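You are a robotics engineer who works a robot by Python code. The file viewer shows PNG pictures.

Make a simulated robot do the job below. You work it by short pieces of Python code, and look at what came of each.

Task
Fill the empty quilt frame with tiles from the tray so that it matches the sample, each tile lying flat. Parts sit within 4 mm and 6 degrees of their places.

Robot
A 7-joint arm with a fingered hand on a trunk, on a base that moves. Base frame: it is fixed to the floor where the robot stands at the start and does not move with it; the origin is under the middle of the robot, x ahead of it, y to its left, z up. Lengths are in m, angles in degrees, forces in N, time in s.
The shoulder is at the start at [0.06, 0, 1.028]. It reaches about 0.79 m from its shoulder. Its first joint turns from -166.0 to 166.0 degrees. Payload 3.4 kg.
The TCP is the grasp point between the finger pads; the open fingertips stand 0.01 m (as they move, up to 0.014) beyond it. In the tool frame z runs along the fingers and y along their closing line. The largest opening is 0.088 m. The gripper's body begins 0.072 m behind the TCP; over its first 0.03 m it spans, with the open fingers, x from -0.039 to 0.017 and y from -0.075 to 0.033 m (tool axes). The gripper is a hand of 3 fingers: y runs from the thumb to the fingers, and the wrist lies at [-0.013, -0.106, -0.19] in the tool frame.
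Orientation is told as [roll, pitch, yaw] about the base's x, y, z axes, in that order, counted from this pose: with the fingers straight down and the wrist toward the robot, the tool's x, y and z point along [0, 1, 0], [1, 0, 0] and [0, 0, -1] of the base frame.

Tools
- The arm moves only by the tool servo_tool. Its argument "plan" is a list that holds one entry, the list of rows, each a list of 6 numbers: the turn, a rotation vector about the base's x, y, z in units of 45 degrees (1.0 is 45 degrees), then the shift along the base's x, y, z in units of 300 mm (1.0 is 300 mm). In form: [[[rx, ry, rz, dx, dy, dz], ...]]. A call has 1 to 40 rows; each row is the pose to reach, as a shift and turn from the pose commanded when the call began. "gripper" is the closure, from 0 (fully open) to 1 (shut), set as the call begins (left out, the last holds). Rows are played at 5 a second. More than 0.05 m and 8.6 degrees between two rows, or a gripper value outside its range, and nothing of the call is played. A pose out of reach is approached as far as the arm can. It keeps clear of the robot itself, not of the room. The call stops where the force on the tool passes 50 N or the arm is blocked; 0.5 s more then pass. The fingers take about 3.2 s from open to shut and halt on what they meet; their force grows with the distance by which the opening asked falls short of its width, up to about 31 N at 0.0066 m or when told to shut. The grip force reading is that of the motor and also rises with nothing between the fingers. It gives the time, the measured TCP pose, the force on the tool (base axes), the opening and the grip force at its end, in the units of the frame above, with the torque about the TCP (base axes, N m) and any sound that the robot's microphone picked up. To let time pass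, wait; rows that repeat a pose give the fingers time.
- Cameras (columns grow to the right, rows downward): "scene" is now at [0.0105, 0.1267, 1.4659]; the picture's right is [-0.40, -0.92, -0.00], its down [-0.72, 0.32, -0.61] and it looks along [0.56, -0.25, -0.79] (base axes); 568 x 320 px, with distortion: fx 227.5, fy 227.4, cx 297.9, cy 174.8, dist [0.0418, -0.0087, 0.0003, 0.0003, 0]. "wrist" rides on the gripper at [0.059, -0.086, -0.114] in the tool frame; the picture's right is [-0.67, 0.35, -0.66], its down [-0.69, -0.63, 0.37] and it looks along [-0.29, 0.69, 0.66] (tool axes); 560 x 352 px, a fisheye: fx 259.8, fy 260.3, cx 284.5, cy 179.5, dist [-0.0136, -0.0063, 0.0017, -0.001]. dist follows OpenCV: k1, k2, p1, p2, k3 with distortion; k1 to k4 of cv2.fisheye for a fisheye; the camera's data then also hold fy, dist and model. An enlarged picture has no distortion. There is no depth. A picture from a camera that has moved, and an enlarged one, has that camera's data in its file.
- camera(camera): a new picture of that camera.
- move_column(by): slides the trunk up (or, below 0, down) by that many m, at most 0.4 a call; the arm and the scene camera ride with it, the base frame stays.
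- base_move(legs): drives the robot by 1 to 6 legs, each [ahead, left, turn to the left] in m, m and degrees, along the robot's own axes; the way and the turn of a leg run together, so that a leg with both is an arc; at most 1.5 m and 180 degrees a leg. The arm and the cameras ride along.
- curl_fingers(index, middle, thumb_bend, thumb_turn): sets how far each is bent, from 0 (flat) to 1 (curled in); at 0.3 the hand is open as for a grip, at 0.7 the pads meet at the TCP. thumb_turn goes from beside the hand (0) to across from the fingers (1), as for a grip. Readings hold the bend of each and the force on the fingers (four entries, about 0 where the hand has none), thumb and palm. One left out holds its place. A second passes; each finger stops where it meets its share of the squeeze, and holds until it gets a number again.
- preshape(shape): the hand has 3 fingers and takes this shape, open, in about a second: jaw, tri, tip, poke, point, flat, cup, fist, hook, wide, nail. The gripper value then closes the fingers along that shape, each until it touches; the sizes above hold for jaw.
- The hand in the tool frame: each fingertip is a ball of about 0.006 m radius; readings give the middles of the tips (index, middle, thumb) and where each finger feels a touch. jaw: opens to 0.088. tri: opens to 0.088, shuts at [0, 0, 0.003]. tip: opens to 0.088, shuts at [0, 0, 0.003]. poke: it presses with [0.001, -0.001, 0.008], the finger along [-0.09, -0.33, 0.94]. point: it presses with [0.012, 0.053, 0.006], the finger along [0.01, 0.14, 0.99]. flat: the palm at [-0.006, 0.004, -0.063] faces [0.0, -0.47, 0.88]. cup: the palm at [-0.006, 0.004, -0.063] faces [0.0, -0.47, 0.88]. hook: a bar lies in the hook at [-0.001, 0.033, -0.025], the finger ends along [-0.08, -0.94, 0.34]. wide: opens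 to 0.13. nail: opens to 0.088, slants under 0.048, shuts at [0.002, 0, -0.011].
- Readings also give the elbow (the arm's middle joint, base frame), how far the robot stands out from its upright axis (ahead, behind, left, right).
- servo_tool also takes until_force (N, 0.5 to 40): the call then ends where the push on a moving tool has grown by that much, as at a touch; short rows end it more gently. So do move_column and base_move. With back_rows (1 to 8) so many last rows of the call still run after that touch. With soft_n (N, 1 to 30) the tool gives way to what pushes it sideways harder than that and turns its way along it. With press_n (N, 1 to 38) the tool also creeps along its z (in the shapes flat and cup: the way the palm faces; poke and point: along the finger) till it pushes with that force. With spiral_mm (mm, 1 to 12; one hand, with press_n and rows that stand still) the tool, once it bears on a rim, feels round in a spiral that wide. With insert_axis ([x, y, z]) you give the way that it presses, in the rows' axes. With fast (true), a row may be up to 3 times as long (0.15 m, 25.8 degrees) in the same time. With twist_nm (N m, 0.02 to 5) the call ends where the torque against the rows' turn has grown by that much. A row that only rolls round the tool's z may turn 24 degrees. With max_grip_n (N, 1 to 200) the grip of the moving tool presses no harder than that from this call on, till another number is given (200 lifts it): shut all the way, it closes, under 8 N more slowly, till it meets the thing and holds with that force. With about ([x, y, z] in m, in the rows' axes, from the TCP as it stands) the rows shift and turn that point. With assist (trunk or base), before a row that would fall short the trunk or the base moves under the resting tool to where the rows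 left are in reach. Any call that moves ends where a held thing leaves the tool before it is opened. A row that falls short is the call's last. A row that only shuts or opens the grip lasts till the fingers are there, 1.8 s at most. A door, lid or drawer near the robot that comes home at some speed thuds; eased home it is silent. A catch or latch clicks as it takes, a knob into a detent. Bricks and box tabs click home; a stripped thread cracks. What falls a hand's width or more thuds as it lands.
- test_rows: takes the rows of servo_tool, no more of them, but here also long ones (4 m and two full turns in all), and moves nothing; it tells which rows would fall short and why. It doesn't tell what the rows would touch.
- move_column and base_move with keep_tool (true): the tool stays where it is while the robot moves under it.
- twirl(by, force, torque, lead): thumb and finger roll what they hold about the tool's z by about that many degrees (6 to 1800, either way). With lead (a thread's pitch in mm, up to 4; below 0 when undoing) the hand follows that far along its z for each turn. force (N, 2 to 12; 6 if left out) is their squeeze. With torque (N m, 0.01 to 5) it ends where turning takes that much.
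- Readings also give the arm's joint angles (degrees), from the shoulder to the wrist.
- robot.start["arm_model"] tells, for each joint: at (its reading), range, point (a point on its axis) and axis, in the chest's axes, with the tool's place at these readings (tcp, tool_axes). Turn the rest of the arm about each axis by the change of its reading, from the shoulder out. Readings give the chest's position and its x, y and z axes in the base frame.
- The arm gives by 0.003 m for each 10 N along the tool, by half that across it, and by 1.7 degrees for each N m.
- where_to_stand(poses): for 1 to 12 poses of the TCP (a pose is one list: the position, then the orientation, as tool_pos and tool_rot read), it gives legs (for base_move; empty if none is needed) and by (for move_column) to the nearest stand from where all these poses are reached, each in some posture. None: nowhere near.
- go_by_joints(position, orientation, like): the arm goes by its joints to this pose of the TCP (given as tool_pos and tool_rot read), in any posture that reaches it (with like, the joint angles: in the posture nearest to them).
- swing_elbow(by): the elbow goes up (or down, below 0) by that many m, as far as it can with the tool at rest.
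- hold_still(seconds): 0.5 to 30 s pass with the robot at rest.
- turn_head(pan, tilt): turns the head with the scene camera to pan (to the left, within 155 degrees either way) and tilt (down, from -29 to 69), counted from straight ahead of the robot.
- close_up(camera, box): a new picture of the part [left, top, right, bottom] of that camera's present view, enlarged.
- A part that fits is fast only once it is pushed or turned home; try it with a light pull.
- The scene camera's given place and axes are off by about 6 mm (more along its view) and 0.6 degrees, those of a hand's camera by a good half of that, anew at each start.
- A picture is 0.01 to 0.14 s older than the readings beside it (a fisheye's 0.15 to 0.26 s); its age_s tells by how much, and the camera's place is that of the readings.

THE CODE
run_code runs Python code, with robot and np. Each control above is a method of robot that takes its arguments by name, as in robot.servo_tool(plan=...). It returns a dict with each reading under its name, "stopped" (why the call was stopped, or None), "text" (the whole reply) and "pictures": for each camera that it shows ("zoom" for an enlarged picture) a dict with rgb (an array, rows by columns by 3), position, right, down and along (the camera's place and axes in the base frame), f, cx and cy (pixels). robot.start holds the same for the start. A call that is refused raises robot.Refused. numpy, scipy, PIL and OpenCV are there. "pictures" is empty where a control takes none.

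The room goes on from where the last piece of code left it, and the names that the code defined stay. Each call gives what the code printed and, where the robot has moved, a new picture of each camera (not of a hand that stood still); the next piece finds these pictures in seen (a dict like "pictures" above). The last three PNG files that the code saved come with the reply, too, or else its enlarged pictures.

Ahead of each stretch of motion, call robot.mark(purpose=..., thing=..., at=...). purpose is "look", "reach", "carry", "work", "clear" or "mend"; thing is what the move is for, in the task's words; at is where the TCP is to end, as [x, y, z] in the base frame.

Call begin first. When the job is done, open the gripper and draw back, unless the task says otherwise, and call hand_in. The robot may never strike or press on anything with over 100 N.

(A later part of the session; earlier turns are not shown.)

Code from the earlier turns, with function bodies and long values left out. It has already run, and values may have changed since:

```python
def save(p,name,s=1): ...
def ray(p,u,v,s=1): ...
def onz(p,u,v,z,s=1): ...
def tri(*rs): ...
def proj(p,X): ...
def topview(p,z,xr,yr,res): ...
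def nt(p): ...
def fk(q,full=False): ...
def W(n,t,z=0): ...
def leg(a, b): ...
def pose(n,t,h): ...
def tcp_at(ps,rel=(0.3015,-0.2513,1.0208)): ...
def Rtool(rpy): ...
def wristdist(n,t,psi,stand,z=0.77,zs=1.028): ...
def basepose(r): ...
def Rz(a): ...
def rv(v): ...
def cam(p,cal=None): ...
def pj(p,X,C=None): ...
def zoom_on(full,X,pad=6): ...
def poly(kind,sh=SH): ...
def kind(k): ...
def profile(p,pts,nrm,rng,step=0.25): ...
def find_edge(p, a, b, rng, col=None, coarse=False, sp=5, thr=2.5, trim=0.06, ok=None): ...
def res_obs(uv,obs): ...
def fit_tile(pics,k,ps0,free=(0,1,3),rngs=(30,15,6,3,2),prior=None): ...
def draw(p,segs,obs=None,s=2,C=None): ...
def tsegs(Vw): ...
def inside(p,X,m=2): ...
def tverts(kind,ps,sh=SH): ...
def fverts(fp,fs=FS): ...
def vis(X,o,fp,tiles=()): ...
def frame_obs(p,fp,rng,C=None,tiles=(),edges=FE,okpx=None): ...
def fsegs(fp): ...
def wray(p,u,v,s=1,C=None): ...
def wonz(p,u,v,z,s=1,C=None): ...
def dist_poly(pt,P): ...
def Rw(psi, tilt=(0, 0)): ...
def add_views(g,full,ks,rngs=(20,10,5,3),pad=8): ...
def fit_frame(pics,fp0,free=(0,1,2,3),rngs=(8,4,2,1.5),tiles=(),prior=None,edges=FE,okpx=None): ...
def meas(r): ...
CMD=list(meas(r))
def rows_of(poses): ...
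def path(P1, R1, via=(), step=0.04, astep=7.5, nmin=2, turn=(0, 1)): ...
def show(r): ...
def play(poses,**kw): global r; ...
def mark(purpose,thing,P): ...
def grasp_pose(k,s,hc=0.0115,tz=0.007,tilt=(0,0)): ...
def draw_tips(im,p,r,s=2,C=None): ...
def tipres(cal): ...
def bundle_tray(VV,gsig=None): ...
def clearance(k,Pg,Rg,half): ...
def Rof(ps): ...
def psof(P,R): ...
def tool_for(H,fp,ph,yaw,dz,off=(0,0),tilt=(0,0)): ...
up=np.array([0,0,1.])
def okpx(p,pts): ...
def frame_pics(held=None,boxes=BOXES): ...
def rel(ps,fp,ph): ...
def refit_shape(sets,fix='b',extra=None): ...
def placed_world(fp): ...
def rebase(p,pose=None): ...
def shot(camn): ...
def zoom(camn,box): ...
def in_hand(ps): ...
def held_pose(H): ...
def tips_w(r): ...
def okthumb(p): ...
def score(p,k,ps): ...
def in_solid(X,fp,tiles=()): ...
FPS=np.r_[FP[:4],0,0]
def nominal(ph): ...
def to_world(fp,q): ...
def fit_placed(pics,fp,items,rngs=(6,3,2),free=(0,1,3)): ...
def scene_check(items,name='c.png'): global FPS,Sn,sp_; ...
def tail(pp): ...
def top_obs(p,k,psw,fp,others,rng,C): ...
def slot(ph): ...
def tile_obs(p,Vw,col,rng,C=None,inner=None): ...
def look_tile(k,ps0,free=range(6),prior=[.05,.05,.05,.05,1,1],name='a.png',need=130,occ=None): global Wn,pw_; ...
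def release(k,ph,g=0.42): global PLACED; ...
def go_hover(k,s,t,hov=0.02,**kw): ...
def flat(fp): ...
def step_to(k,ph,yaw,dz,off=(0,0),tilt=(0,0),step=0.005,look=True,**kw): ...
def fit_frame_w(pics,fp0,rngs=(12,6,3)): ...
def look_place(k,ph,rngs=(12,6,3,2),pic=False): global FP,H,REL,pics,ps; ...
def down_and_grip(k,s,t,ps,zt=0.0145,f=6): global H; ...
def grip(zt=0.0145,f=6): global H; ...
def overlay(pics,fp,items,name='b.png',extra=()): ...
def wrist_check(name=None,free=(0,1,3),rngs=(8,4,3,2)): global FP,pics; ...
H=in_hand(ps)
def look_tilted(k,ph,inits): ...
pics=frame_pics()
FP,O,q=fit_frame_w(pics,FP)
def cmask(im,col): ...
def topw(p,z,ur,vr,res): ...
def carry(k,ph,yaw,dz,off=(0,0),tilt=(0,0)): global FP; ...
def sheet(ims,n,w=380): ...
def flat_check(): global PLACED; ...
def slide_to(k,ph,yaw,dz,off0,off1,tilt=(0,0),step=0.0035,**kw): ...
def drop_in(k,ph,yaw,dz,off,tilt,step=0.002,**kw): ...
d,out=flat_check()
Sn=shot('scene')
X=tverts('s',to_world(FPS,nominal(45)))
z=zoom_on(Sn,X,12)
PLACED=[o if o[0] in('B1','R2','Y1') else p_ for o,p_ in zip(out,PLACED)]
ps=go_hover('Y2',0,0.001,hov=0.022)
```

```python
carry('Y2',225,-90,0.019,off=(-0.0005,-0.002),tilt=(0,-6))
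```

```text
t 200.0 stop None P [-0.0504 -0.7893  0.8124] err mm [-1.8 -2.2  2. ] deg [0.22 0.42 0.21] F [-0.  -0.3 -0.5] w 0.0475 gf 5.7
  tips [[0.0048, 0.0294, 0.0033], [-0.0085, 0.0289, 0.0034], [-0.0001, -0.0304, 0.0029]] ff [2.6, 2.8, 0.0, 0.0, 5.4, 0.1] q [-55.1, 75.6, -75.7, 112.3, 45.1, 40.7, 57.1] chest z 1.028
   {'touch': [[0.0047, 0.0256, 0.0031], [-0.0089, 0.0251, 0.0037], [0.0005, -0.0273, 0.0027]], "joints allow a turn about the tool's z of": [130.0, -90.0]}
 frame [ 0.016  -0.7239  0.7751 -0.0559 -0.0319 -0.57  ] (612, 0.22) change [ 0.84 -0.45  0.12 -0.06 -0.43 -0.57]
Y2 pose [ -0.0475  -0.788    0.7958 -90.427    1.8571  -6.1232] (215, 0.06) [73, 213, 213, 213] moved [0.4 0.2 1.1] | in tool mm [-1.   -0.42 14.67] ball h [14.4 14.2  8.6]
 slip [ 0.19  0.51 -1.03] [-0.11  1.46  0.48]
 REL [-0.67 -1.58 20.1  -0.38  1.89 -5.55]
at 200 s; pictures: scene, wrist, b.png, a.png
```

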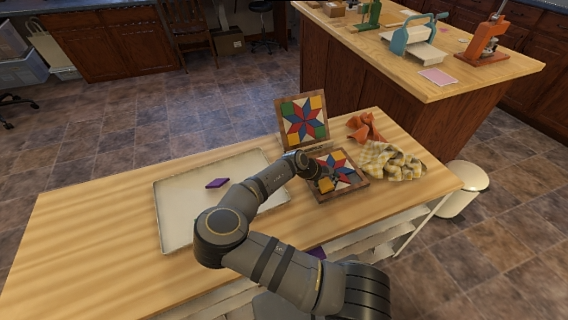

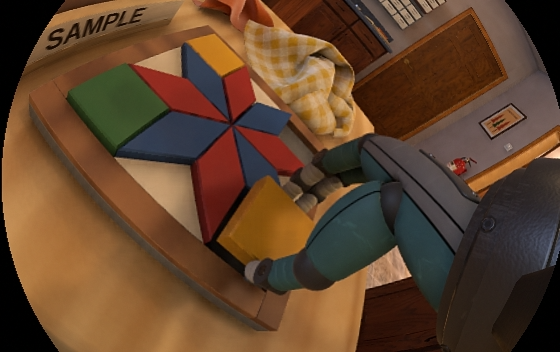

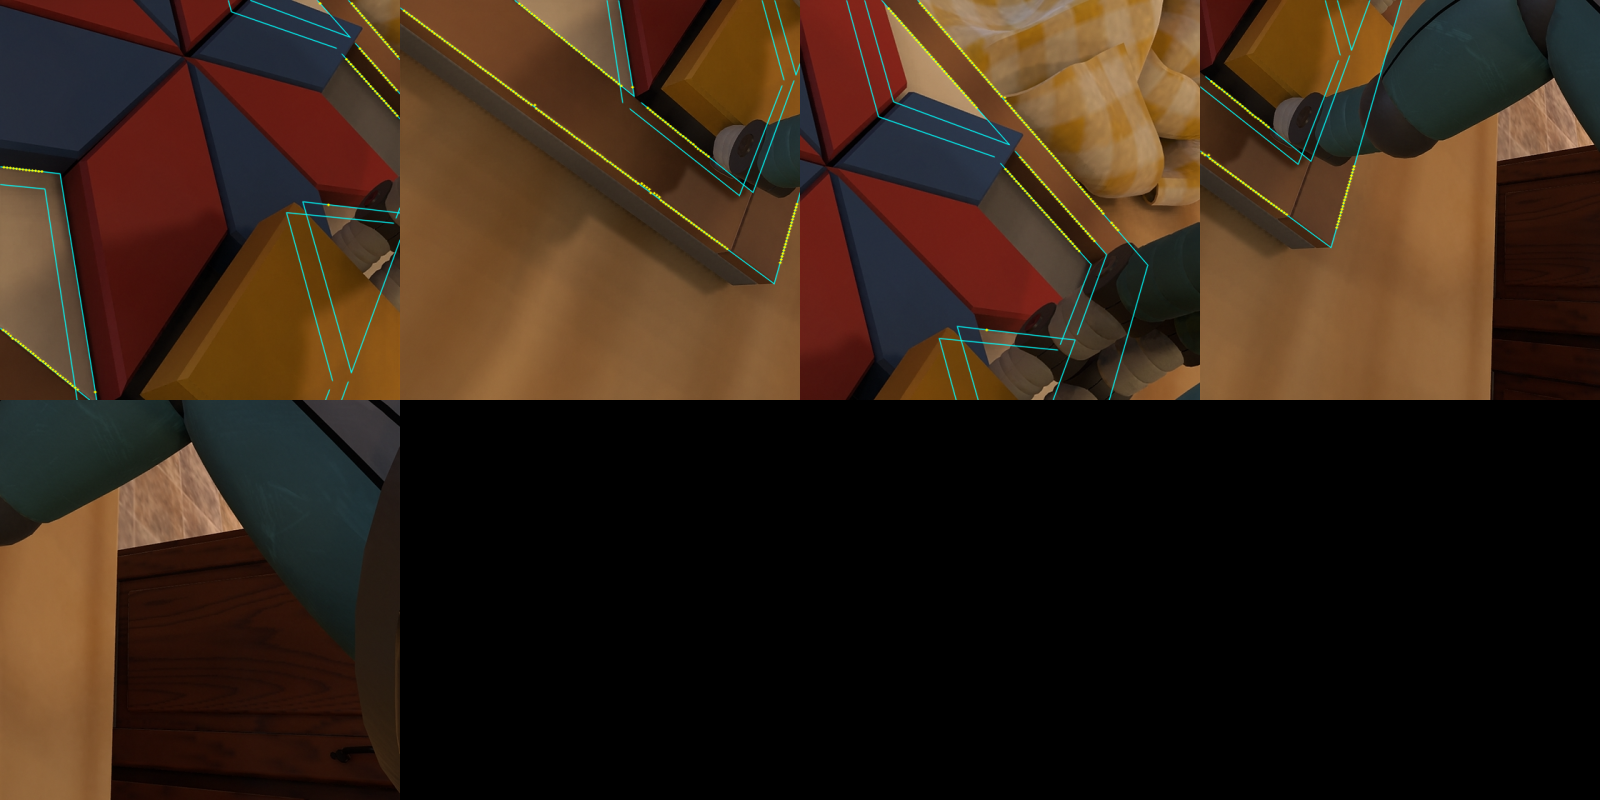

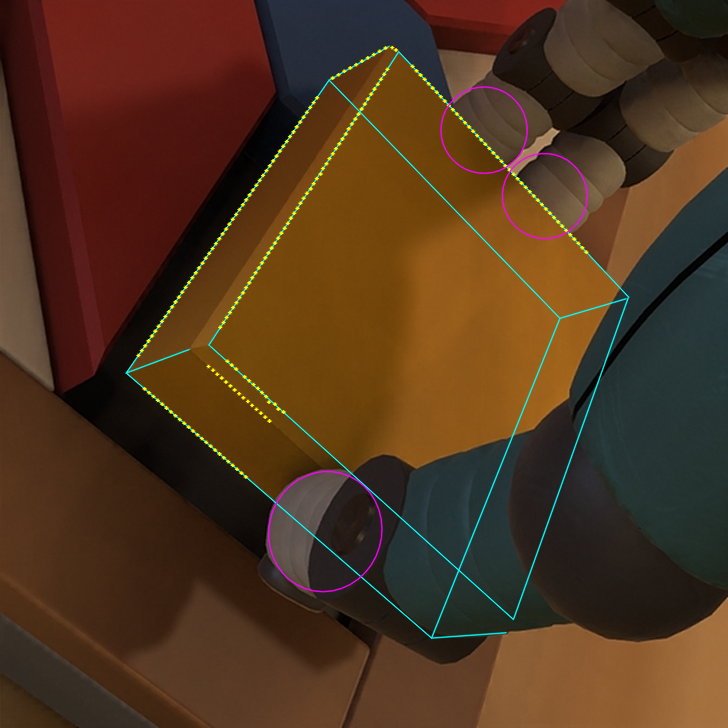

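```python
slide_to('Y2',225,-90,0.0133,(-0.0007,-0.0015),(0.0002,0.0002),tilt=(0,-6.5),until_force=3.5)
```

```text
via [-0.2  0.6 -6.9] end [ 0.7  2.3 -6.9] [-1.93 -0.95  0.25]
t 201.3 stop None P [-0.0487 -0.7861  0.8047] err mm [-0.8 -1.3  1.1] deg [-0.04  0.27 -0.28] F [ 0.5 -0.6 -0.7] w 0.0475 gf 6.5
  tips [[0.0048, 0.0294, 0.0033], [-0.0085, 0.0289, 0.0034], [-0.0001, -0.0304, 0.0029]] ff [2.7, 2.8, 0.0, 0.1, 5.4, 0.1] q [-53.8, 77.8, -74.9, 109.6, 43.9, 42.4, 58.3] chest z 1.028
   {'touch': [[0.0052, 0.0257, 0.0024], [-0.009, 0.0248, 0.0039], [0.0001, -0.0265, 0.0028]], "joints allow a turn about the tool's z of": [130.0, -280.0]}
 frame [ 0.015  -0.7236  0.7754  0.2786  0.1165 -0.5429] (693, 0.18) change [-0.99  0.4   0.31  0.33  0.15  0.03]
Y2 pose [ -0.0467  -0.7861   0.789  -90.4131  -0.3207  -7.3267] (162, 0.08) [162, 162, 162, 162] moved [-0.2  0.1  0. ] | in tool mm [-0.88 -0.57 14.64] ball h [14.7 14.9  8.1]
 slip [ 0.12 -0.16 -0.03] [-0.25 -0.28  0.35]
 REL [ 0.66  0.32 13.13 -0.68 -0.47 -6.78]
at 201 s; pictures: scene, wrist, a.png
```

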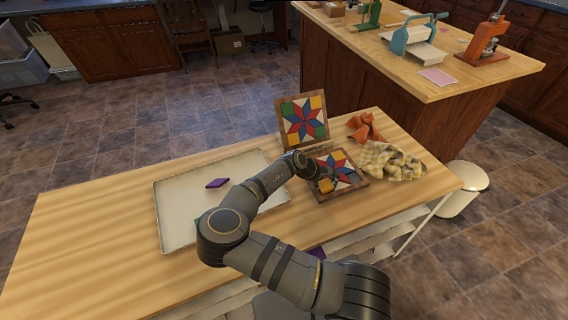

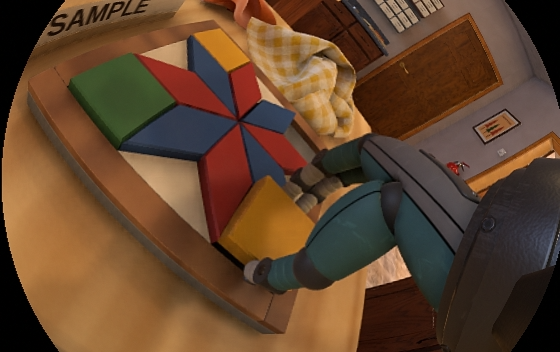

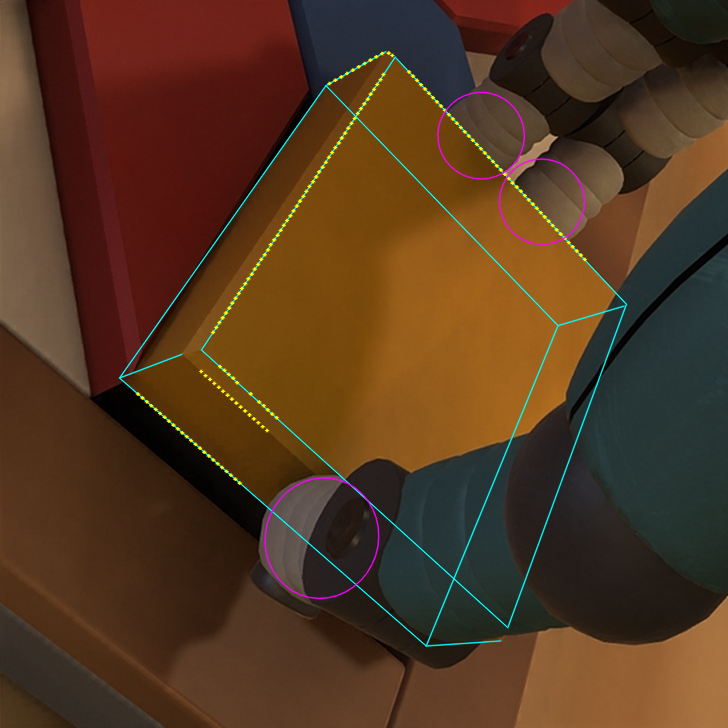

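```python
drop_in('Y2',225,-90,0.0068,(0.0001,0.0001),(0,-6.8),until_force=3.5)
```

```text
step mm [-0.52 -0.32 -6.33] deg [ 0.38 -0.02  0.71]
t 203.1 stop None P [-0.0495 -0.7854  0.7992] err mm [-1.1 -0.3  1.9] deg [ 0.08  0.19 -0.03] F [ 1.2 -1.   1.5] w 0.0475 gf 5.8
  tips [[0.0048, 0.0294, 0.0033], [-0.0085, 0.0289, 0.0034], [-0.0001, -0.0304, 0.0029]] ff [3.0, 3.8, 0.0, 0.0, 5.4, 0.0] q [-54.2, 78.1, -73.9, 110.2, 44.6, 40.6, 58.3] chest z 1.0285
   {'touch': [[0.0048, 0.0243, 0.0029], [-0.0088, 0.0251, 0.0048], [0.0, -0.0261, 0.0033]], "joints allow a turn about the tool's z of": [130.0, -280.0]}
 frame [ 0.0156 -0.7245  0.775   0.0198  0.0781 -0.3173] (631, 0.21) change [ 0.56 -0.96 -0.46 -0.26 -0.04  0.23]
Y2 pose [ -0.0473  -0.7863   0.7828 -89.8279   0.1072  -7.3267] (134, 0.08) [131, 131, 130, 130] moved [-0.1  0.   0.1] | in tool mm [-0.87 -0.65 14.54] ball h [14.6 14.8  8. ]
 slip [ 0.01 -0.07 -0.1 ] [ 0.02 -0.04  0.1 ]
 REL [-0.29  0.78  7.07  0.16  0.03 -7.01]
at 203 s; pictures: scene, wrist, a.png
```

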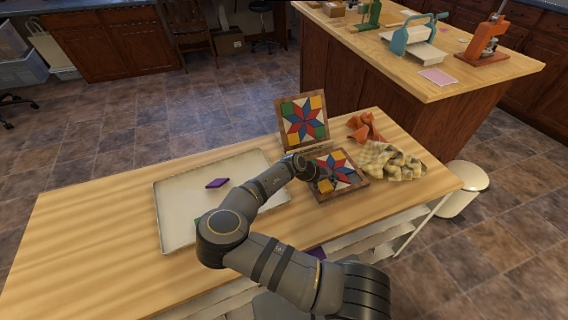

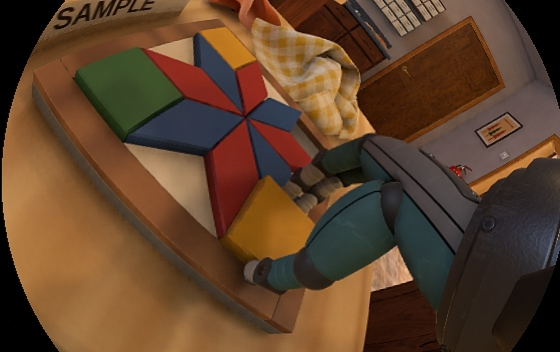

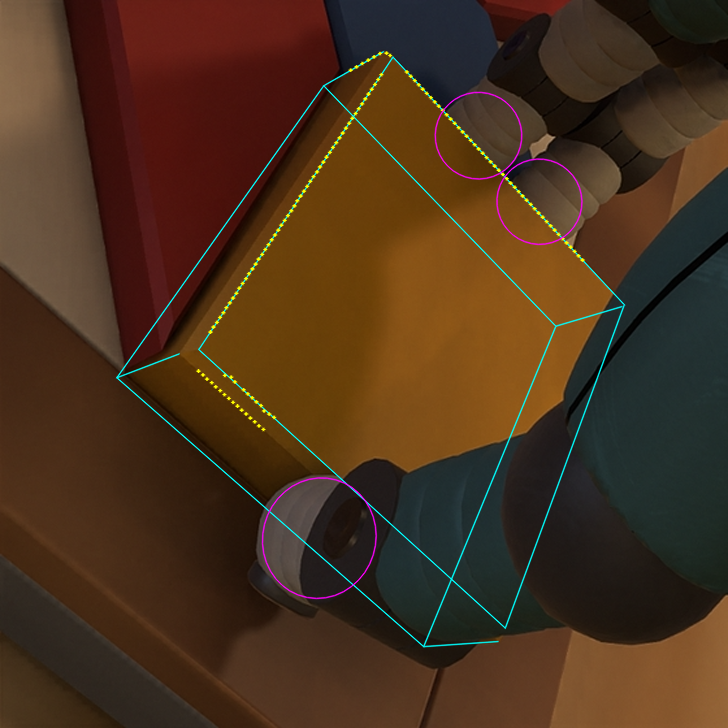

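```python
release('Y2',225,0.29)
d,out=flat_check()
Sn=shot('scene');X=tverts('s',to_world(FPS,nominal(225)));z=zoom_on(Sn,X,12);save(z['rgb'],'c.png')
```

```text
t 204.3 stop None P [-0.0499 -0.7852  0.7989] err mm [-1.4 -0.   1.6] deg [ 0.08  0.19 -0.03] F [-0.2 -1.2 -0.3] w 0.0643 gf 0.0
  tips [[0.0047, 0.0369, 0.0025], [-0.0091, 0.0386, 0.0028], [-0.0002, -0.0377, 0.003]] ff [0.0, 0.0, 0.0, 0.1, 0.0, 0.0] q [-54.2, 78.1, -73.9, 110.2, 44.6, 40.6, 58.3] chest z 1.0284
   {'mean force': [-0.18, 0.55, 0.43], "joints allow a turn about the tool's z of": [130.0, -280.0]}
 frame [ 0.0165 -0.7247  0.7754  0.0178  0.0805 -0.311 ] (655, 0.25) change [ 0.86 -0.24  0.41 -0.    0.    0.01]
   R5 202.5 [-0.91 -0.28 -0.5 ] 537 0.11 [(4, 0), (5, 4), (7, 4), (10, 9), (11, 8)]
   B3 157.5 [-0.09 -0.77 -0.51] 357 0.11 [(4, 5), (5, 1), (6, 5), (8, 9), (9, 10), (11, 10)]
   R4 112.5 [-0.22 -0.92 -0.18] 118 0.06 [(9, 10), (11, 10)]
   B4 247.5 [-0.61 -0.59  0.45] 384 0.08 [(10, 9), (10, 11), (11, 8)]
   R3 292.5 [-1.33  0.82  0.24] 372 0.08 [(9, 8), (10, 9), (10, 11)]
   B2 337.5 [-0.32 -0.88  0.39] 320 0.1 [(1, 5), (2, 1), (4, 7), (9, 8), (10, 11)]
   B1 67.5 [-0.97  0.15 -0.09] 116 0.04 [(9, 10), (11, 10)]
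   R2 22.5 [ 0.23 -0.29  0.01] 165 0.06 [(7, 6), (8, 11), (9, 10)]
   G1 135 [0.17 0.26 0.48] 0 0.0 []
   Y1 45 [-0.78  0.12 -0.85] 0 0.0 []
   Y2 225 [-0.28  0.42 -0.6 ] 326 0.12 [(6, 7), (9, 8), (9, 10), (10, 11)]
FREE FIT Y2 [-1.29  0.67  1.03 -0.78 -0.3   0.5 ]
at 204 s; pictures: scene, wrist, b.png, c.png
```

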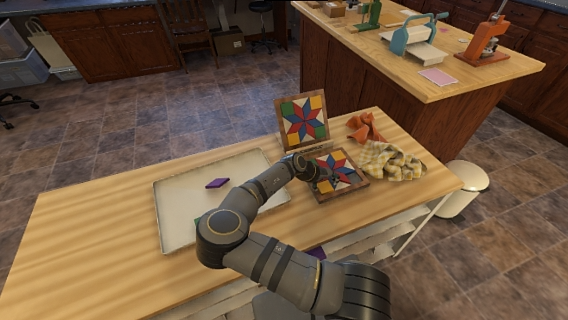

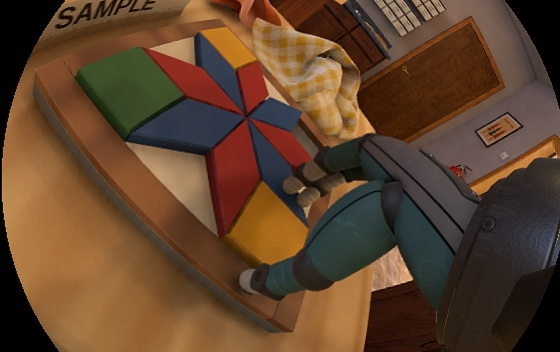

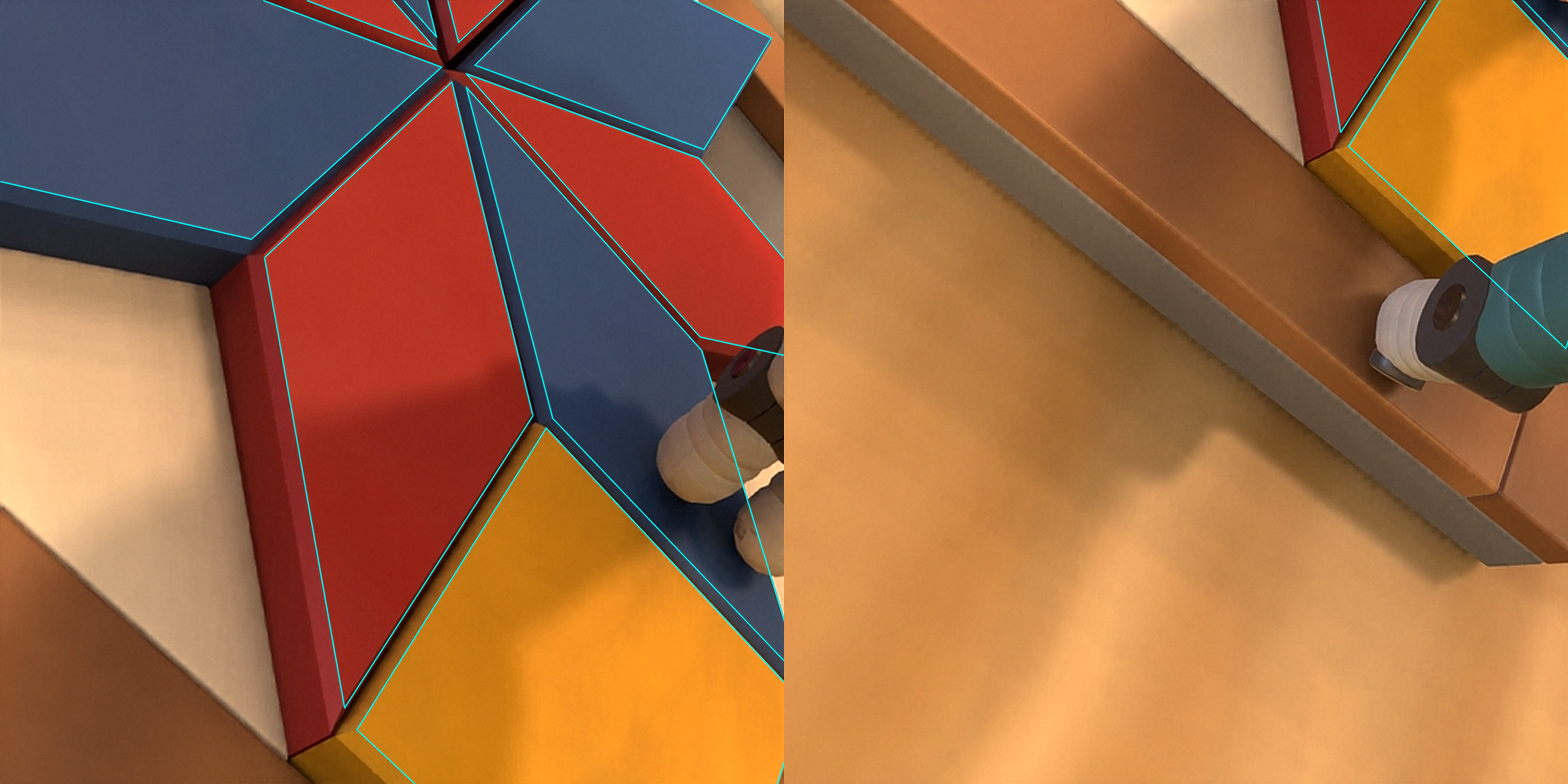

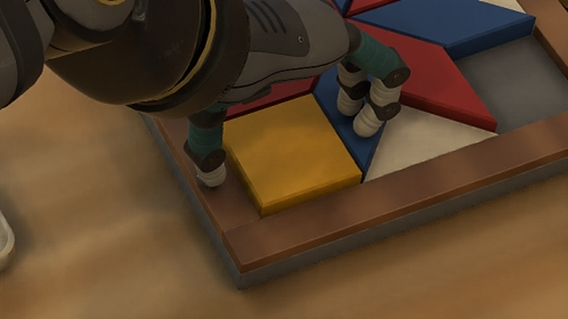

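```python
PLACED=[o if o[0] in('R5','B4','Y2') else p_ for o,p_ in zip(out,PLACED)]
ps=go_hover('G2',0,0.001,hov=0.022)
o_=scene_check(PLACED)
```

```text
t 208.6 stop None P [-0.4897 -0.7538  0.801 ] err mm [-2.8 -2.3  1.1] deg [-0.5  -0.02 -0.33] F [-0.5  0.2 -0.9] w 0.0644 gf 0.1
  tips [[0.0047, 0.0369, 0.0025], [-0.0091, 0.0386, 0.0028], [-0.0002, -0.0377, 0.003]] ff [0.0, 0.0, 0.0, 0.0, 0.0, 0.0] q [-77.0, 50.2, -46.6, 102.7, 44.3, 12.1, 4.5] chest z 1.0287
   {"joints allow a turn about the tool's z of": [100.0, -140.0]}
G2 pose [-0.4856 -0.7516  0.7634  6.013   0.5873  0.1102] (275, 0.06) [275, 275, 275, 275] moved [ 0.2  0.7 -0.2] | in tool mm [-1.22 -0.41 36.52] ball h [34.2 33.9 33.3]
scene frame [ 0.0126 -0.7244  0.7786 -0.0816  0.      0.    ] (433, 0.19) 1451.4
   R5 202.5 [-0.46 -0.03 -0.3 ] 46 0.03 [(4, 7), (11, 10)]
   B3 157.5 [ 0.13 -0.79 -0.28] 51 0.04 [(8, 11), (11, 10)]
   R4 112.5 [ 0.1  -0.89 -0.22] 24 0.04 [(8, 11)]
   B4 247.5 [-0.39 -1.11  0.5 ] 43 0.07 [(5, 1), (6, 5), (7, 6)]
   R3 292.5 [-1.11  0.87  0.11] 52 0.03 [(5, 4), (10, 9)]
   B2 337.5 [-0.23 -0.72  0.45] 74 0.04 [(0, 3), (4, 0), (9, 8), (10, 9)]
   B1 67.5 [-0.21  0.81 -0.02] 37 0.08 [(4, 7), (5, 4)]
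   R2 22.5 [ 0.83 -0.1   0.36] 44 0.14 [(6, 5), (9, 8)]
   G1 135 [ 0.13 -0.03  0.62] 48 0.05 [(5, 4), (10, 9)]
   Y1 45 [-0.85  0.27 -0.8 ] 42 0.03 [(9, 8), (10, 9)]
   Y2 225 [-0.16  0.28 -0.39] 57 0.04 [(5, 4), (10, 9)]
at 209 s; pictures: scene, wrist, a.png, c.png
```

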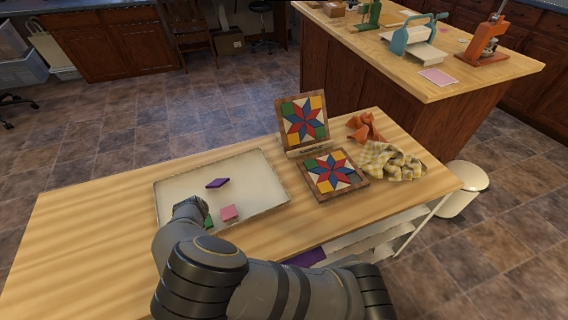

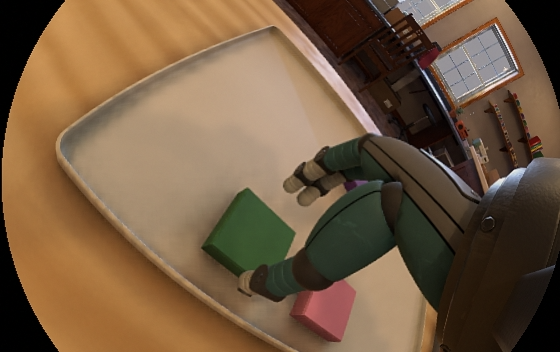

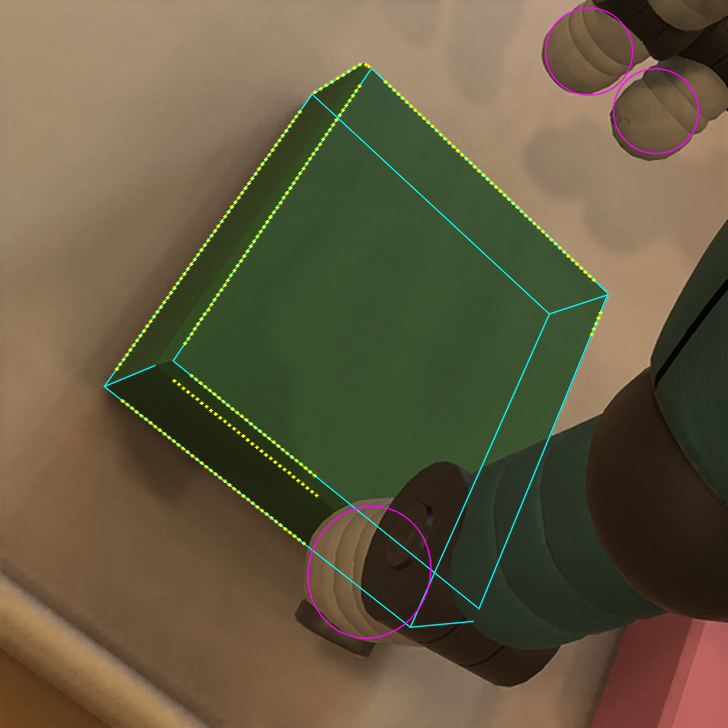

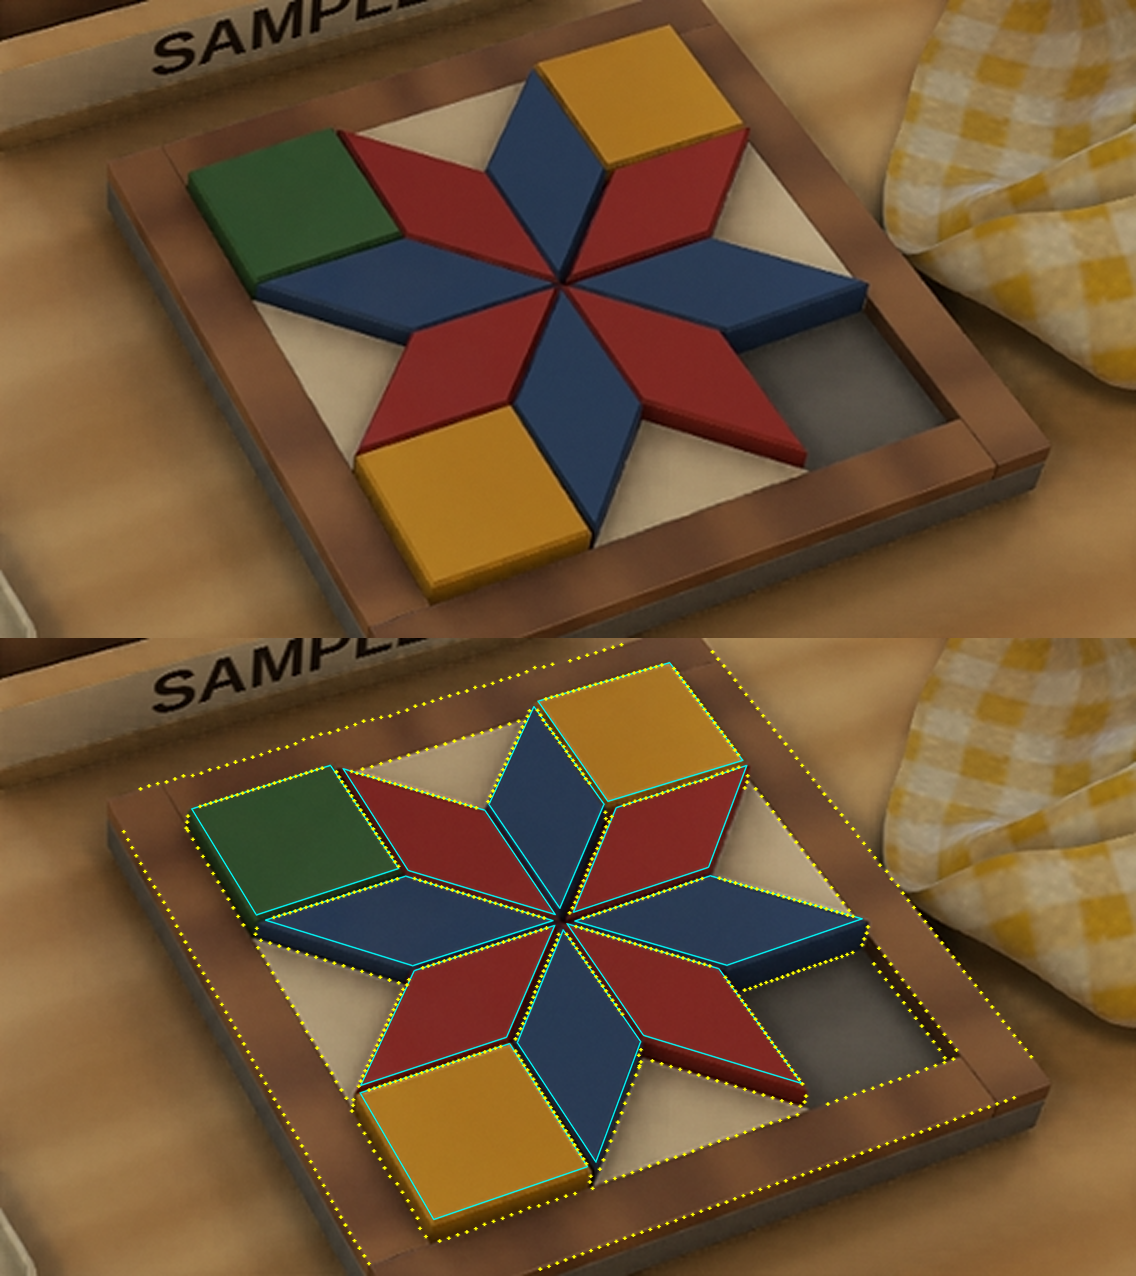

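```python
down_and_grip('G2',0,0.001,ps,zt=0.0157)
print(H)
FPt=np.array([0.0152,-0.7235,0.775,0,0.4,0.0])
for yaw,tilt in((-90,(0,6)),(0,(6,0))):
    Ph,Rh=tool_for(H,FPt,315,yaw,0.019,(0,0),tilt)
    pp=tail(path(Ph,Rh,via=[CMD[0]+0.07*up,CMD[0]+0.11*up,Ph+0.06*up,Ph+0.035*up],turn=(0.1,0.9)))
    print(yaw,len(pp),robot.test_rows(plan=[rows_of(pp+[(Ph-0.019*up,Rh)])])['text'])
```

```text
t 209.8 stop None P [-0.4878 -0.7513  0.7806] err mm [-1.1 -0.4  1.5] deg [-0.68 -0.22 -0.21] F [-0.  -0.1 -0.1] w 0.0644 gf 0.1
  tips [[0.0047, 0.0369, 0.0025], [-0.0091, 0.0386, 0.0028], [-0.0002, -0.0377, 0.003]] ff [0.0, 0.0, 0.0, 0.0, 0.0, 0.0] q [-73.5, 51.7, -42.3, 101.8, 44.9, 9.1, 3.0] chest z 1.0287
   {"joints allow a turn about the tool's z of": [100.0, -140.0]}
G2 pose [-0.4869 -0.7529  0.7619  5.9189  0.8576  0.2737] (238, 0.08) [17, 237, 237, 237] moved [-1.3 -1.3 -1.5] | in tool mm [ 0.4  -2.17 17.19] ball h [15.1 14.8 13.8]
grasp error mm [ 1.4 -1.2  1.5]
t 211.4 stop None P [-0.4879 -0.7514  0.7805] err mm [-1.2 -0.5  1.4] deg [-0.69 -0.12 -0.21] F [ 0.1 -0.4  0.4] w 0.0461 gf 5.3
  tips [[0.0057, 0.0267, 0.0028], [-0.0094, 0.0267, 0.0032], [0.0002, -0.0329, 0.0021]] ff [3.3, 1.9, 0.1, 0.0, 5.3, 0.0] q [-73.5, 51.7, -42.3, 101.8, 45.0, 9.0, 3.0] chest z 1.0287
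   {'mean force': [0.16, 0.15, 0.25], 'touch': [[0.0047, 0.0227, 0.0037], [-0.0091, 0.0236, 0.0029], [-0.0003, -0.0293, 0.0023]], "joints allow a turn about the tool's z of": [100.0, -140.0]}
(array([ 0.0004, -0.0031,  0.0157]), array([[-1.    , -0.0017, -0.0023],
       [-0.0016,  1.    , -0.005 ],
       [ 0.0024, -0.005 , -1.    ]]))
-90 21 every row is in reach
fingertips at the last pose, as now bent (base frame): [[0.678, 0.407, 0.786], [0.691, 0.412, 0.786], [0.706, 0.354, 0.794]]
0 20 every row is in reach
fingertips at the last pose, as now bent (base frame): [[0.67, 0.364, 0.793], [0.665, 0.377, 0.793], [0.723, 0.392, 0.788]]
at 211 s; pictures: scene, wrist, a.png
```

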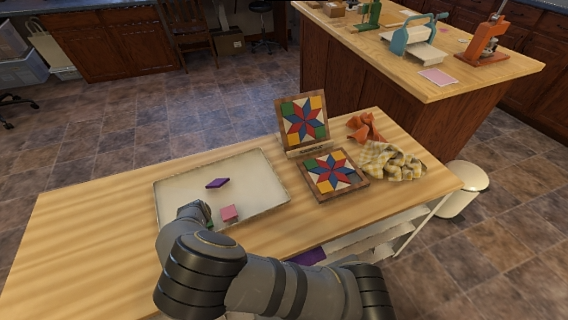

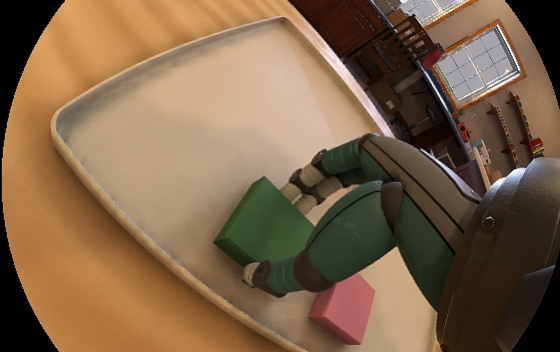

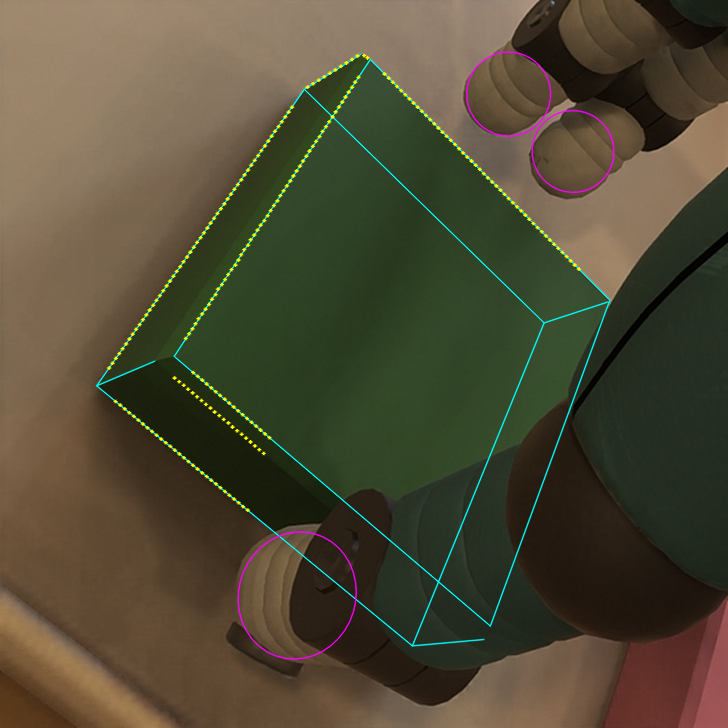

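```python
carry('G2',315,-90,0.019,off=(-0.0005,-0.0025),tilt=(0,6))
```

```text
t 215.9 stop None P [ 0.0815 -0.7911  0.8114] err mm [-0.6 -1.9  1.4] deg [ 0.02  0.31 -0.04] F [ 0.2 -1.3 -0.2] w 0.0473 gf 5.2
  tips [[0.0057, 0.0267, 0.0028], [-0.0094, 0.0267, 0.0032], [-0.0002, -0.0329, 0.0031]] ff [3.5, 2.2, 0.1, 0.0, 5.8, 0.0] q [-20.2, 64.4, -66.9, 98.8, 48.9, 37.9, 32.3] chest z 1.0289
   {'touch': [[0.0052, 0.0236, 0.003], [-0.0092, 0.0227, 0.0022], [0.0, -0.0282, 0.0034]], "joints allow a turn about the tool's z of": [90.0, -170.0]}
 frame [ 0.0152 -0.7238  0.7746 -0.0526  0.1246 -0.4412] (569, 0.06) change [ 0.01 -0.27 -0.38 -0.05 -0.28 -0.44]
G2 pose [  0.0781  -0.7892   0.7951 -89.743    0.5161   5.5564] (216, 0.07) [208, 208, 207, 209] moved [ 0.8 -0.5  0.4] | in tool mm [-0.12 -2.38 15.23] ball h [ 9.2  8.7 15.4]
 slip [-0.52  0.72 -0.47] [-0.44  0.11 -0.24]
 REL [ 0.47 -2.79 18.97  0.3   0.39  6.  ]
at 216 s; pictures: scene, wrist, b.png, a.png
```

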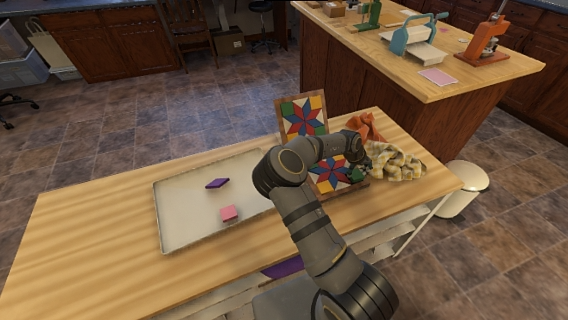

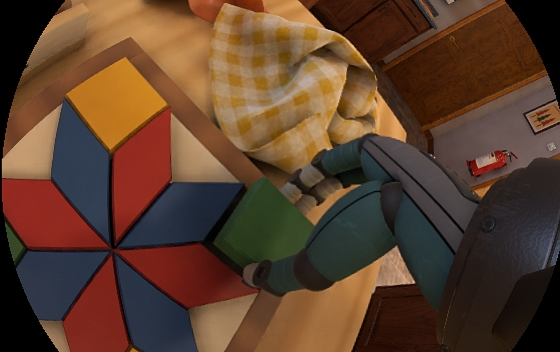

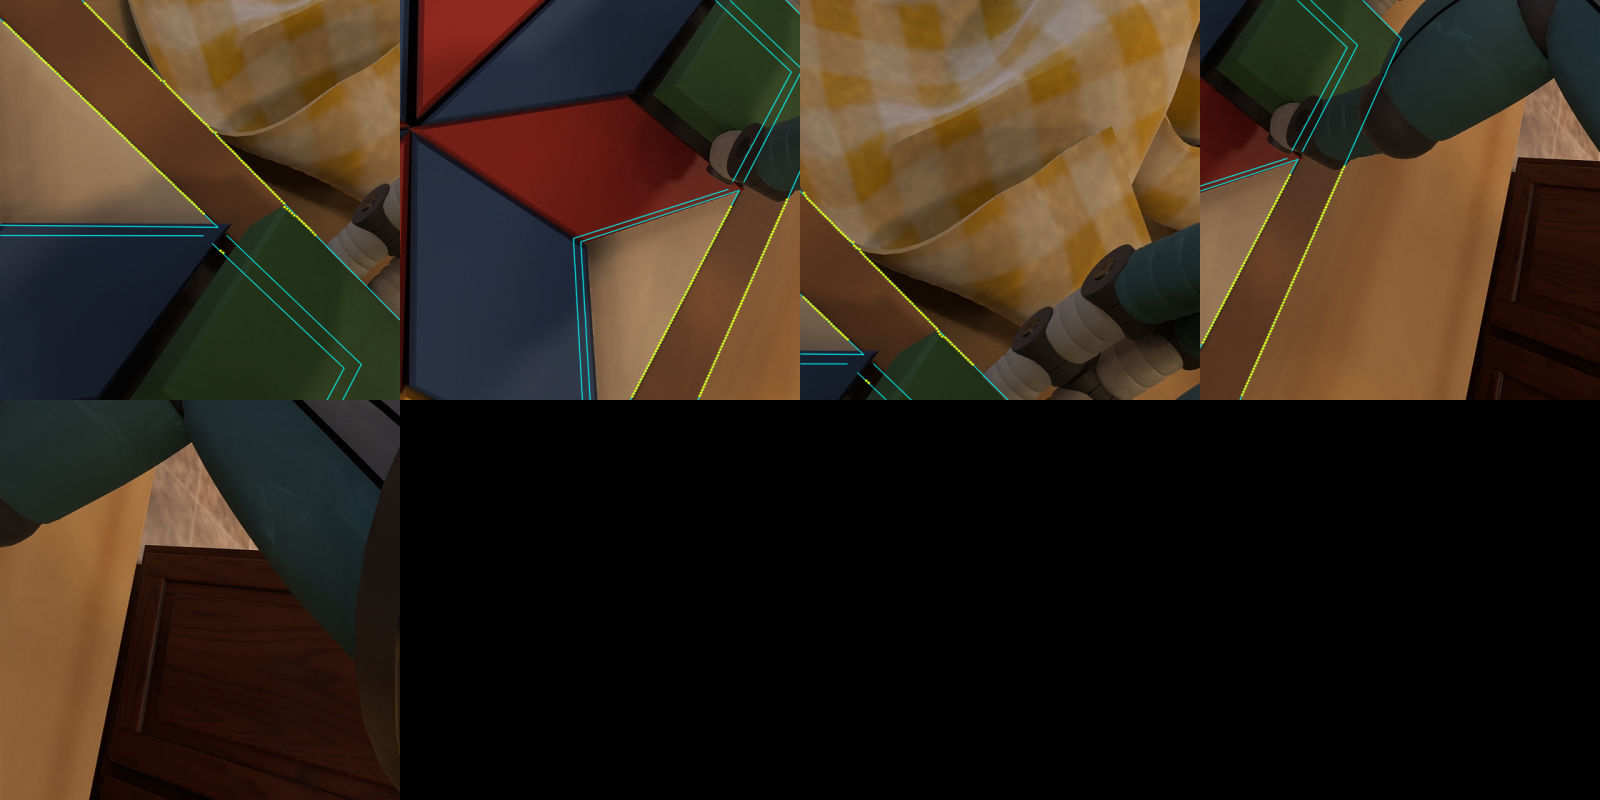

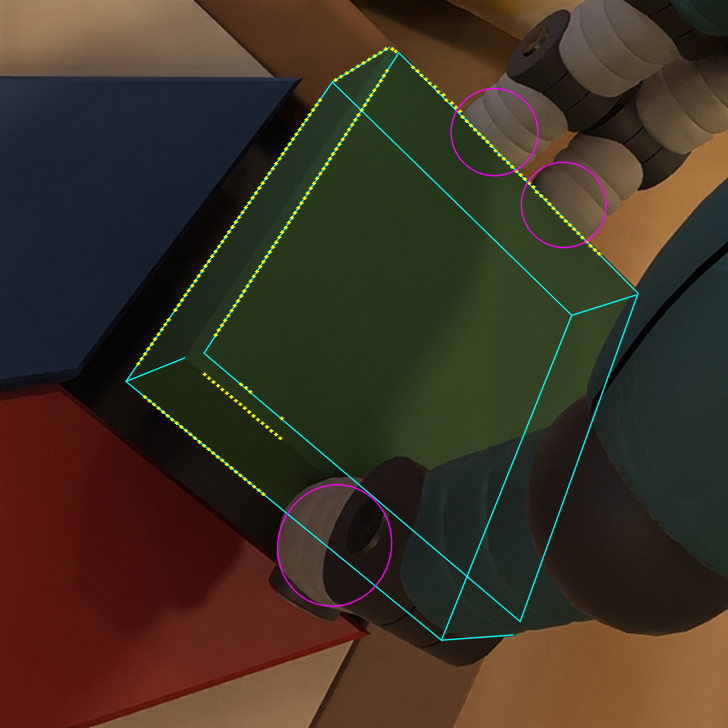

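```python
slide_to('G2',315,-90,0.0130,(-0.0005,-0.002),(-0.0007,0.0003),tilt=(0,6),until_force=3.5)
```

```text
via [-0.9  0.9 -6. ] end [-1.1  3.2 -6. ] [-0.42  0.   -0.28]
t 217.5 stop None P [ 0.0804 -0.7873  0.8052] err mm [-0.6 -1.3  1.2] deg [ 0.04  0.41 -0.01] F [ 0.6  0.6 -0.2] w 0.0476 gf 5.6
  tips [[0.0057, 0.0267, 0.0028], [-0.0094, 0.0267, 0.0032], [0.0005, -0.033, 0.0031]] ff [3.7, 2.0, 0.0, 0.1, 5.6, 0.0] q [-19.8, 65.8, -66.4, 97.5, 48.8, 38.6, 33.7] chest z 1.0289
   {'touch': [[0.005, 0.0232, 0.0026], [-0.0077, 0.0224, 0.0029], [0.0009, -0.0289, 0.0032]], "joints allow a turn about the tool's z of": [80.0, -170.0]}
 frame [ 0.015  -0.7237  0.7748  0.175   0.1165 -0.5787] (581, 0.05) change [-0.25  0.09  0.19  0.23 -0.01 -0.14]
G2 pose [  0.077   -0.7854   0.7889 -91.4654   0.2655   5.4   ] (158, 0.07) [152, 154, 152, 153] moved [ 0.1  0.7 -0.2] | in tool mm [ 0.58 -2.28 15.45] ball h [ 9.4  9.  15.6]
 slip [0.7  0.1  0.22] [-0.15  0.16  1.41]
 REL [-0.59  0.66 12.42 -1.65  0.17  5.98]
at 218 s; pictures: scene, wrist, a.png
```

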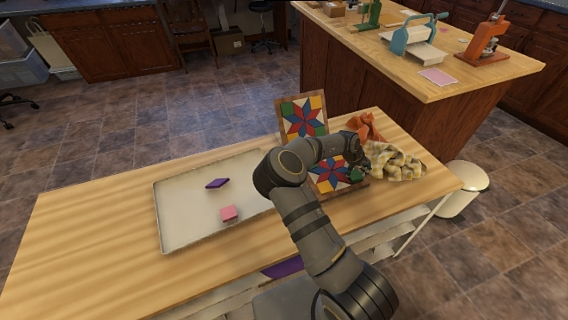

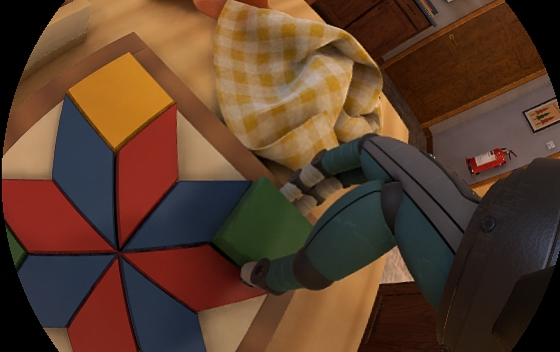

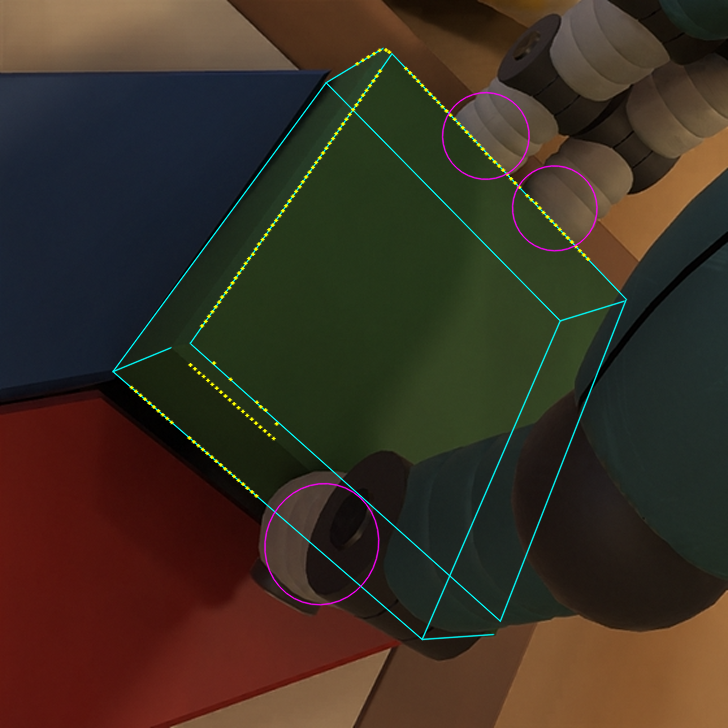

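```python
look_place('G2',315,pic=False)
out,OO=fit_placed(pics,FP,PLACED,rngs=(8,4,3,2),free=(0,1,3))
Rf=Rof(FP)
print('tile lower corners',((tverts('s',ps)[:4]-FP[:3])@Rf*1e3).round(1))
for k,ph,q in out:
    if k in('B2','R3'): print(k,(tverts('d',q)[:4]*1e3).round(1))
Sn=shot('scene');X=tverts('s',to_world(FPS,nominal(315)+[0,0,0.011,0,0,0]));z=zoom_on(Sn,X,12);save(z['rgb'],'c.png')
```

```text
frame [ 0.015  -0.7237  0.7748  0.175   0.1148 -0.5819] (581, 0.05) change [ 0.01 -0.01 -0.01 -0.   -0.   -0.  ]
G2 pose [  0.0769  -0.7854   0.789  -91.4738   0.2663   5.3903] (155, 0.07) [152, 153, 153, 152] moved [-0.1  0.   0.1] | in tool mm [ 0.58 -2.36 15.32] ball h [ 9.3  8.9 15.5]
 slip [ 0.01 -0.08 -0.12] [-0.01  0.    0.01]
 REL [-0.66  0.68 12.56 -1.66  0.17  5.97]
   R5 202.5 [ 0.02 -0.32 -0.45] 144 0.09 [(6, 5), (9, 10)]
   B3 157.5 [ 0.16 -0.91 -0.46] 0 0.0 []
   R4 112.5 [ 0.12 -0.88 -0.29] 0 0.0 []
   B4 247.5 [ 0.   -0.86  0.33] 393 0.19 [(3, 2), (5, 4), (7, 3), (9, 10), (10, 11)]
   R3 292.5 [-1.37  1.32  0.34] 400 0.16 [(4, 7), (5, 4), (9, 10), (10, 11)]
   B2 337.5 [ 0.29 -0.55  0.92] 437 0.17 [(1, 5), (2, 1), (5, 4), (7, 3), (9, 10), (10, 11)]
   B1 67.5 [-0.15 -0.15 -0.23] 75 0.13 [(7, 6), (10, 11)]
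   R2 22.5 [ 0.98 -0.52  0.08] 391 0.21 [(2, 1), (3, 2), (4, 7), (7, 3), (9, 10), (10, 11)]
   G1 135 [0.17 0.26 0.48] 0 0.0 []
   Y1 45 [-0.78  0.12 -0.85] 0 0.0 []
   Y2 225 [-0.28  0.42 -0.6 ] 0 0.0 []
tile lower corners [[ 35.8 -86.7  16.4]
 [ 86.5 -88.1  11.1]
 [ 88.  -37.2  11.1]
 [ 37.3 -35.7  16.4]]
R3 [[ 35.2 -86.1   1.2]
 [ 34.8 -35.4   1.2]
 [ -1.2   0.2   1.2]
 [ -0.9 -50.5   1.2]]
B2 [[ 88.1 -36.1   1.2]
 [ 51.7  -0.8   1.2]
 [  1.   -1.6   1.2]
 [ 37.4 -36.9   1.2]]
at 218 s; pictures: a.png, c.png
```

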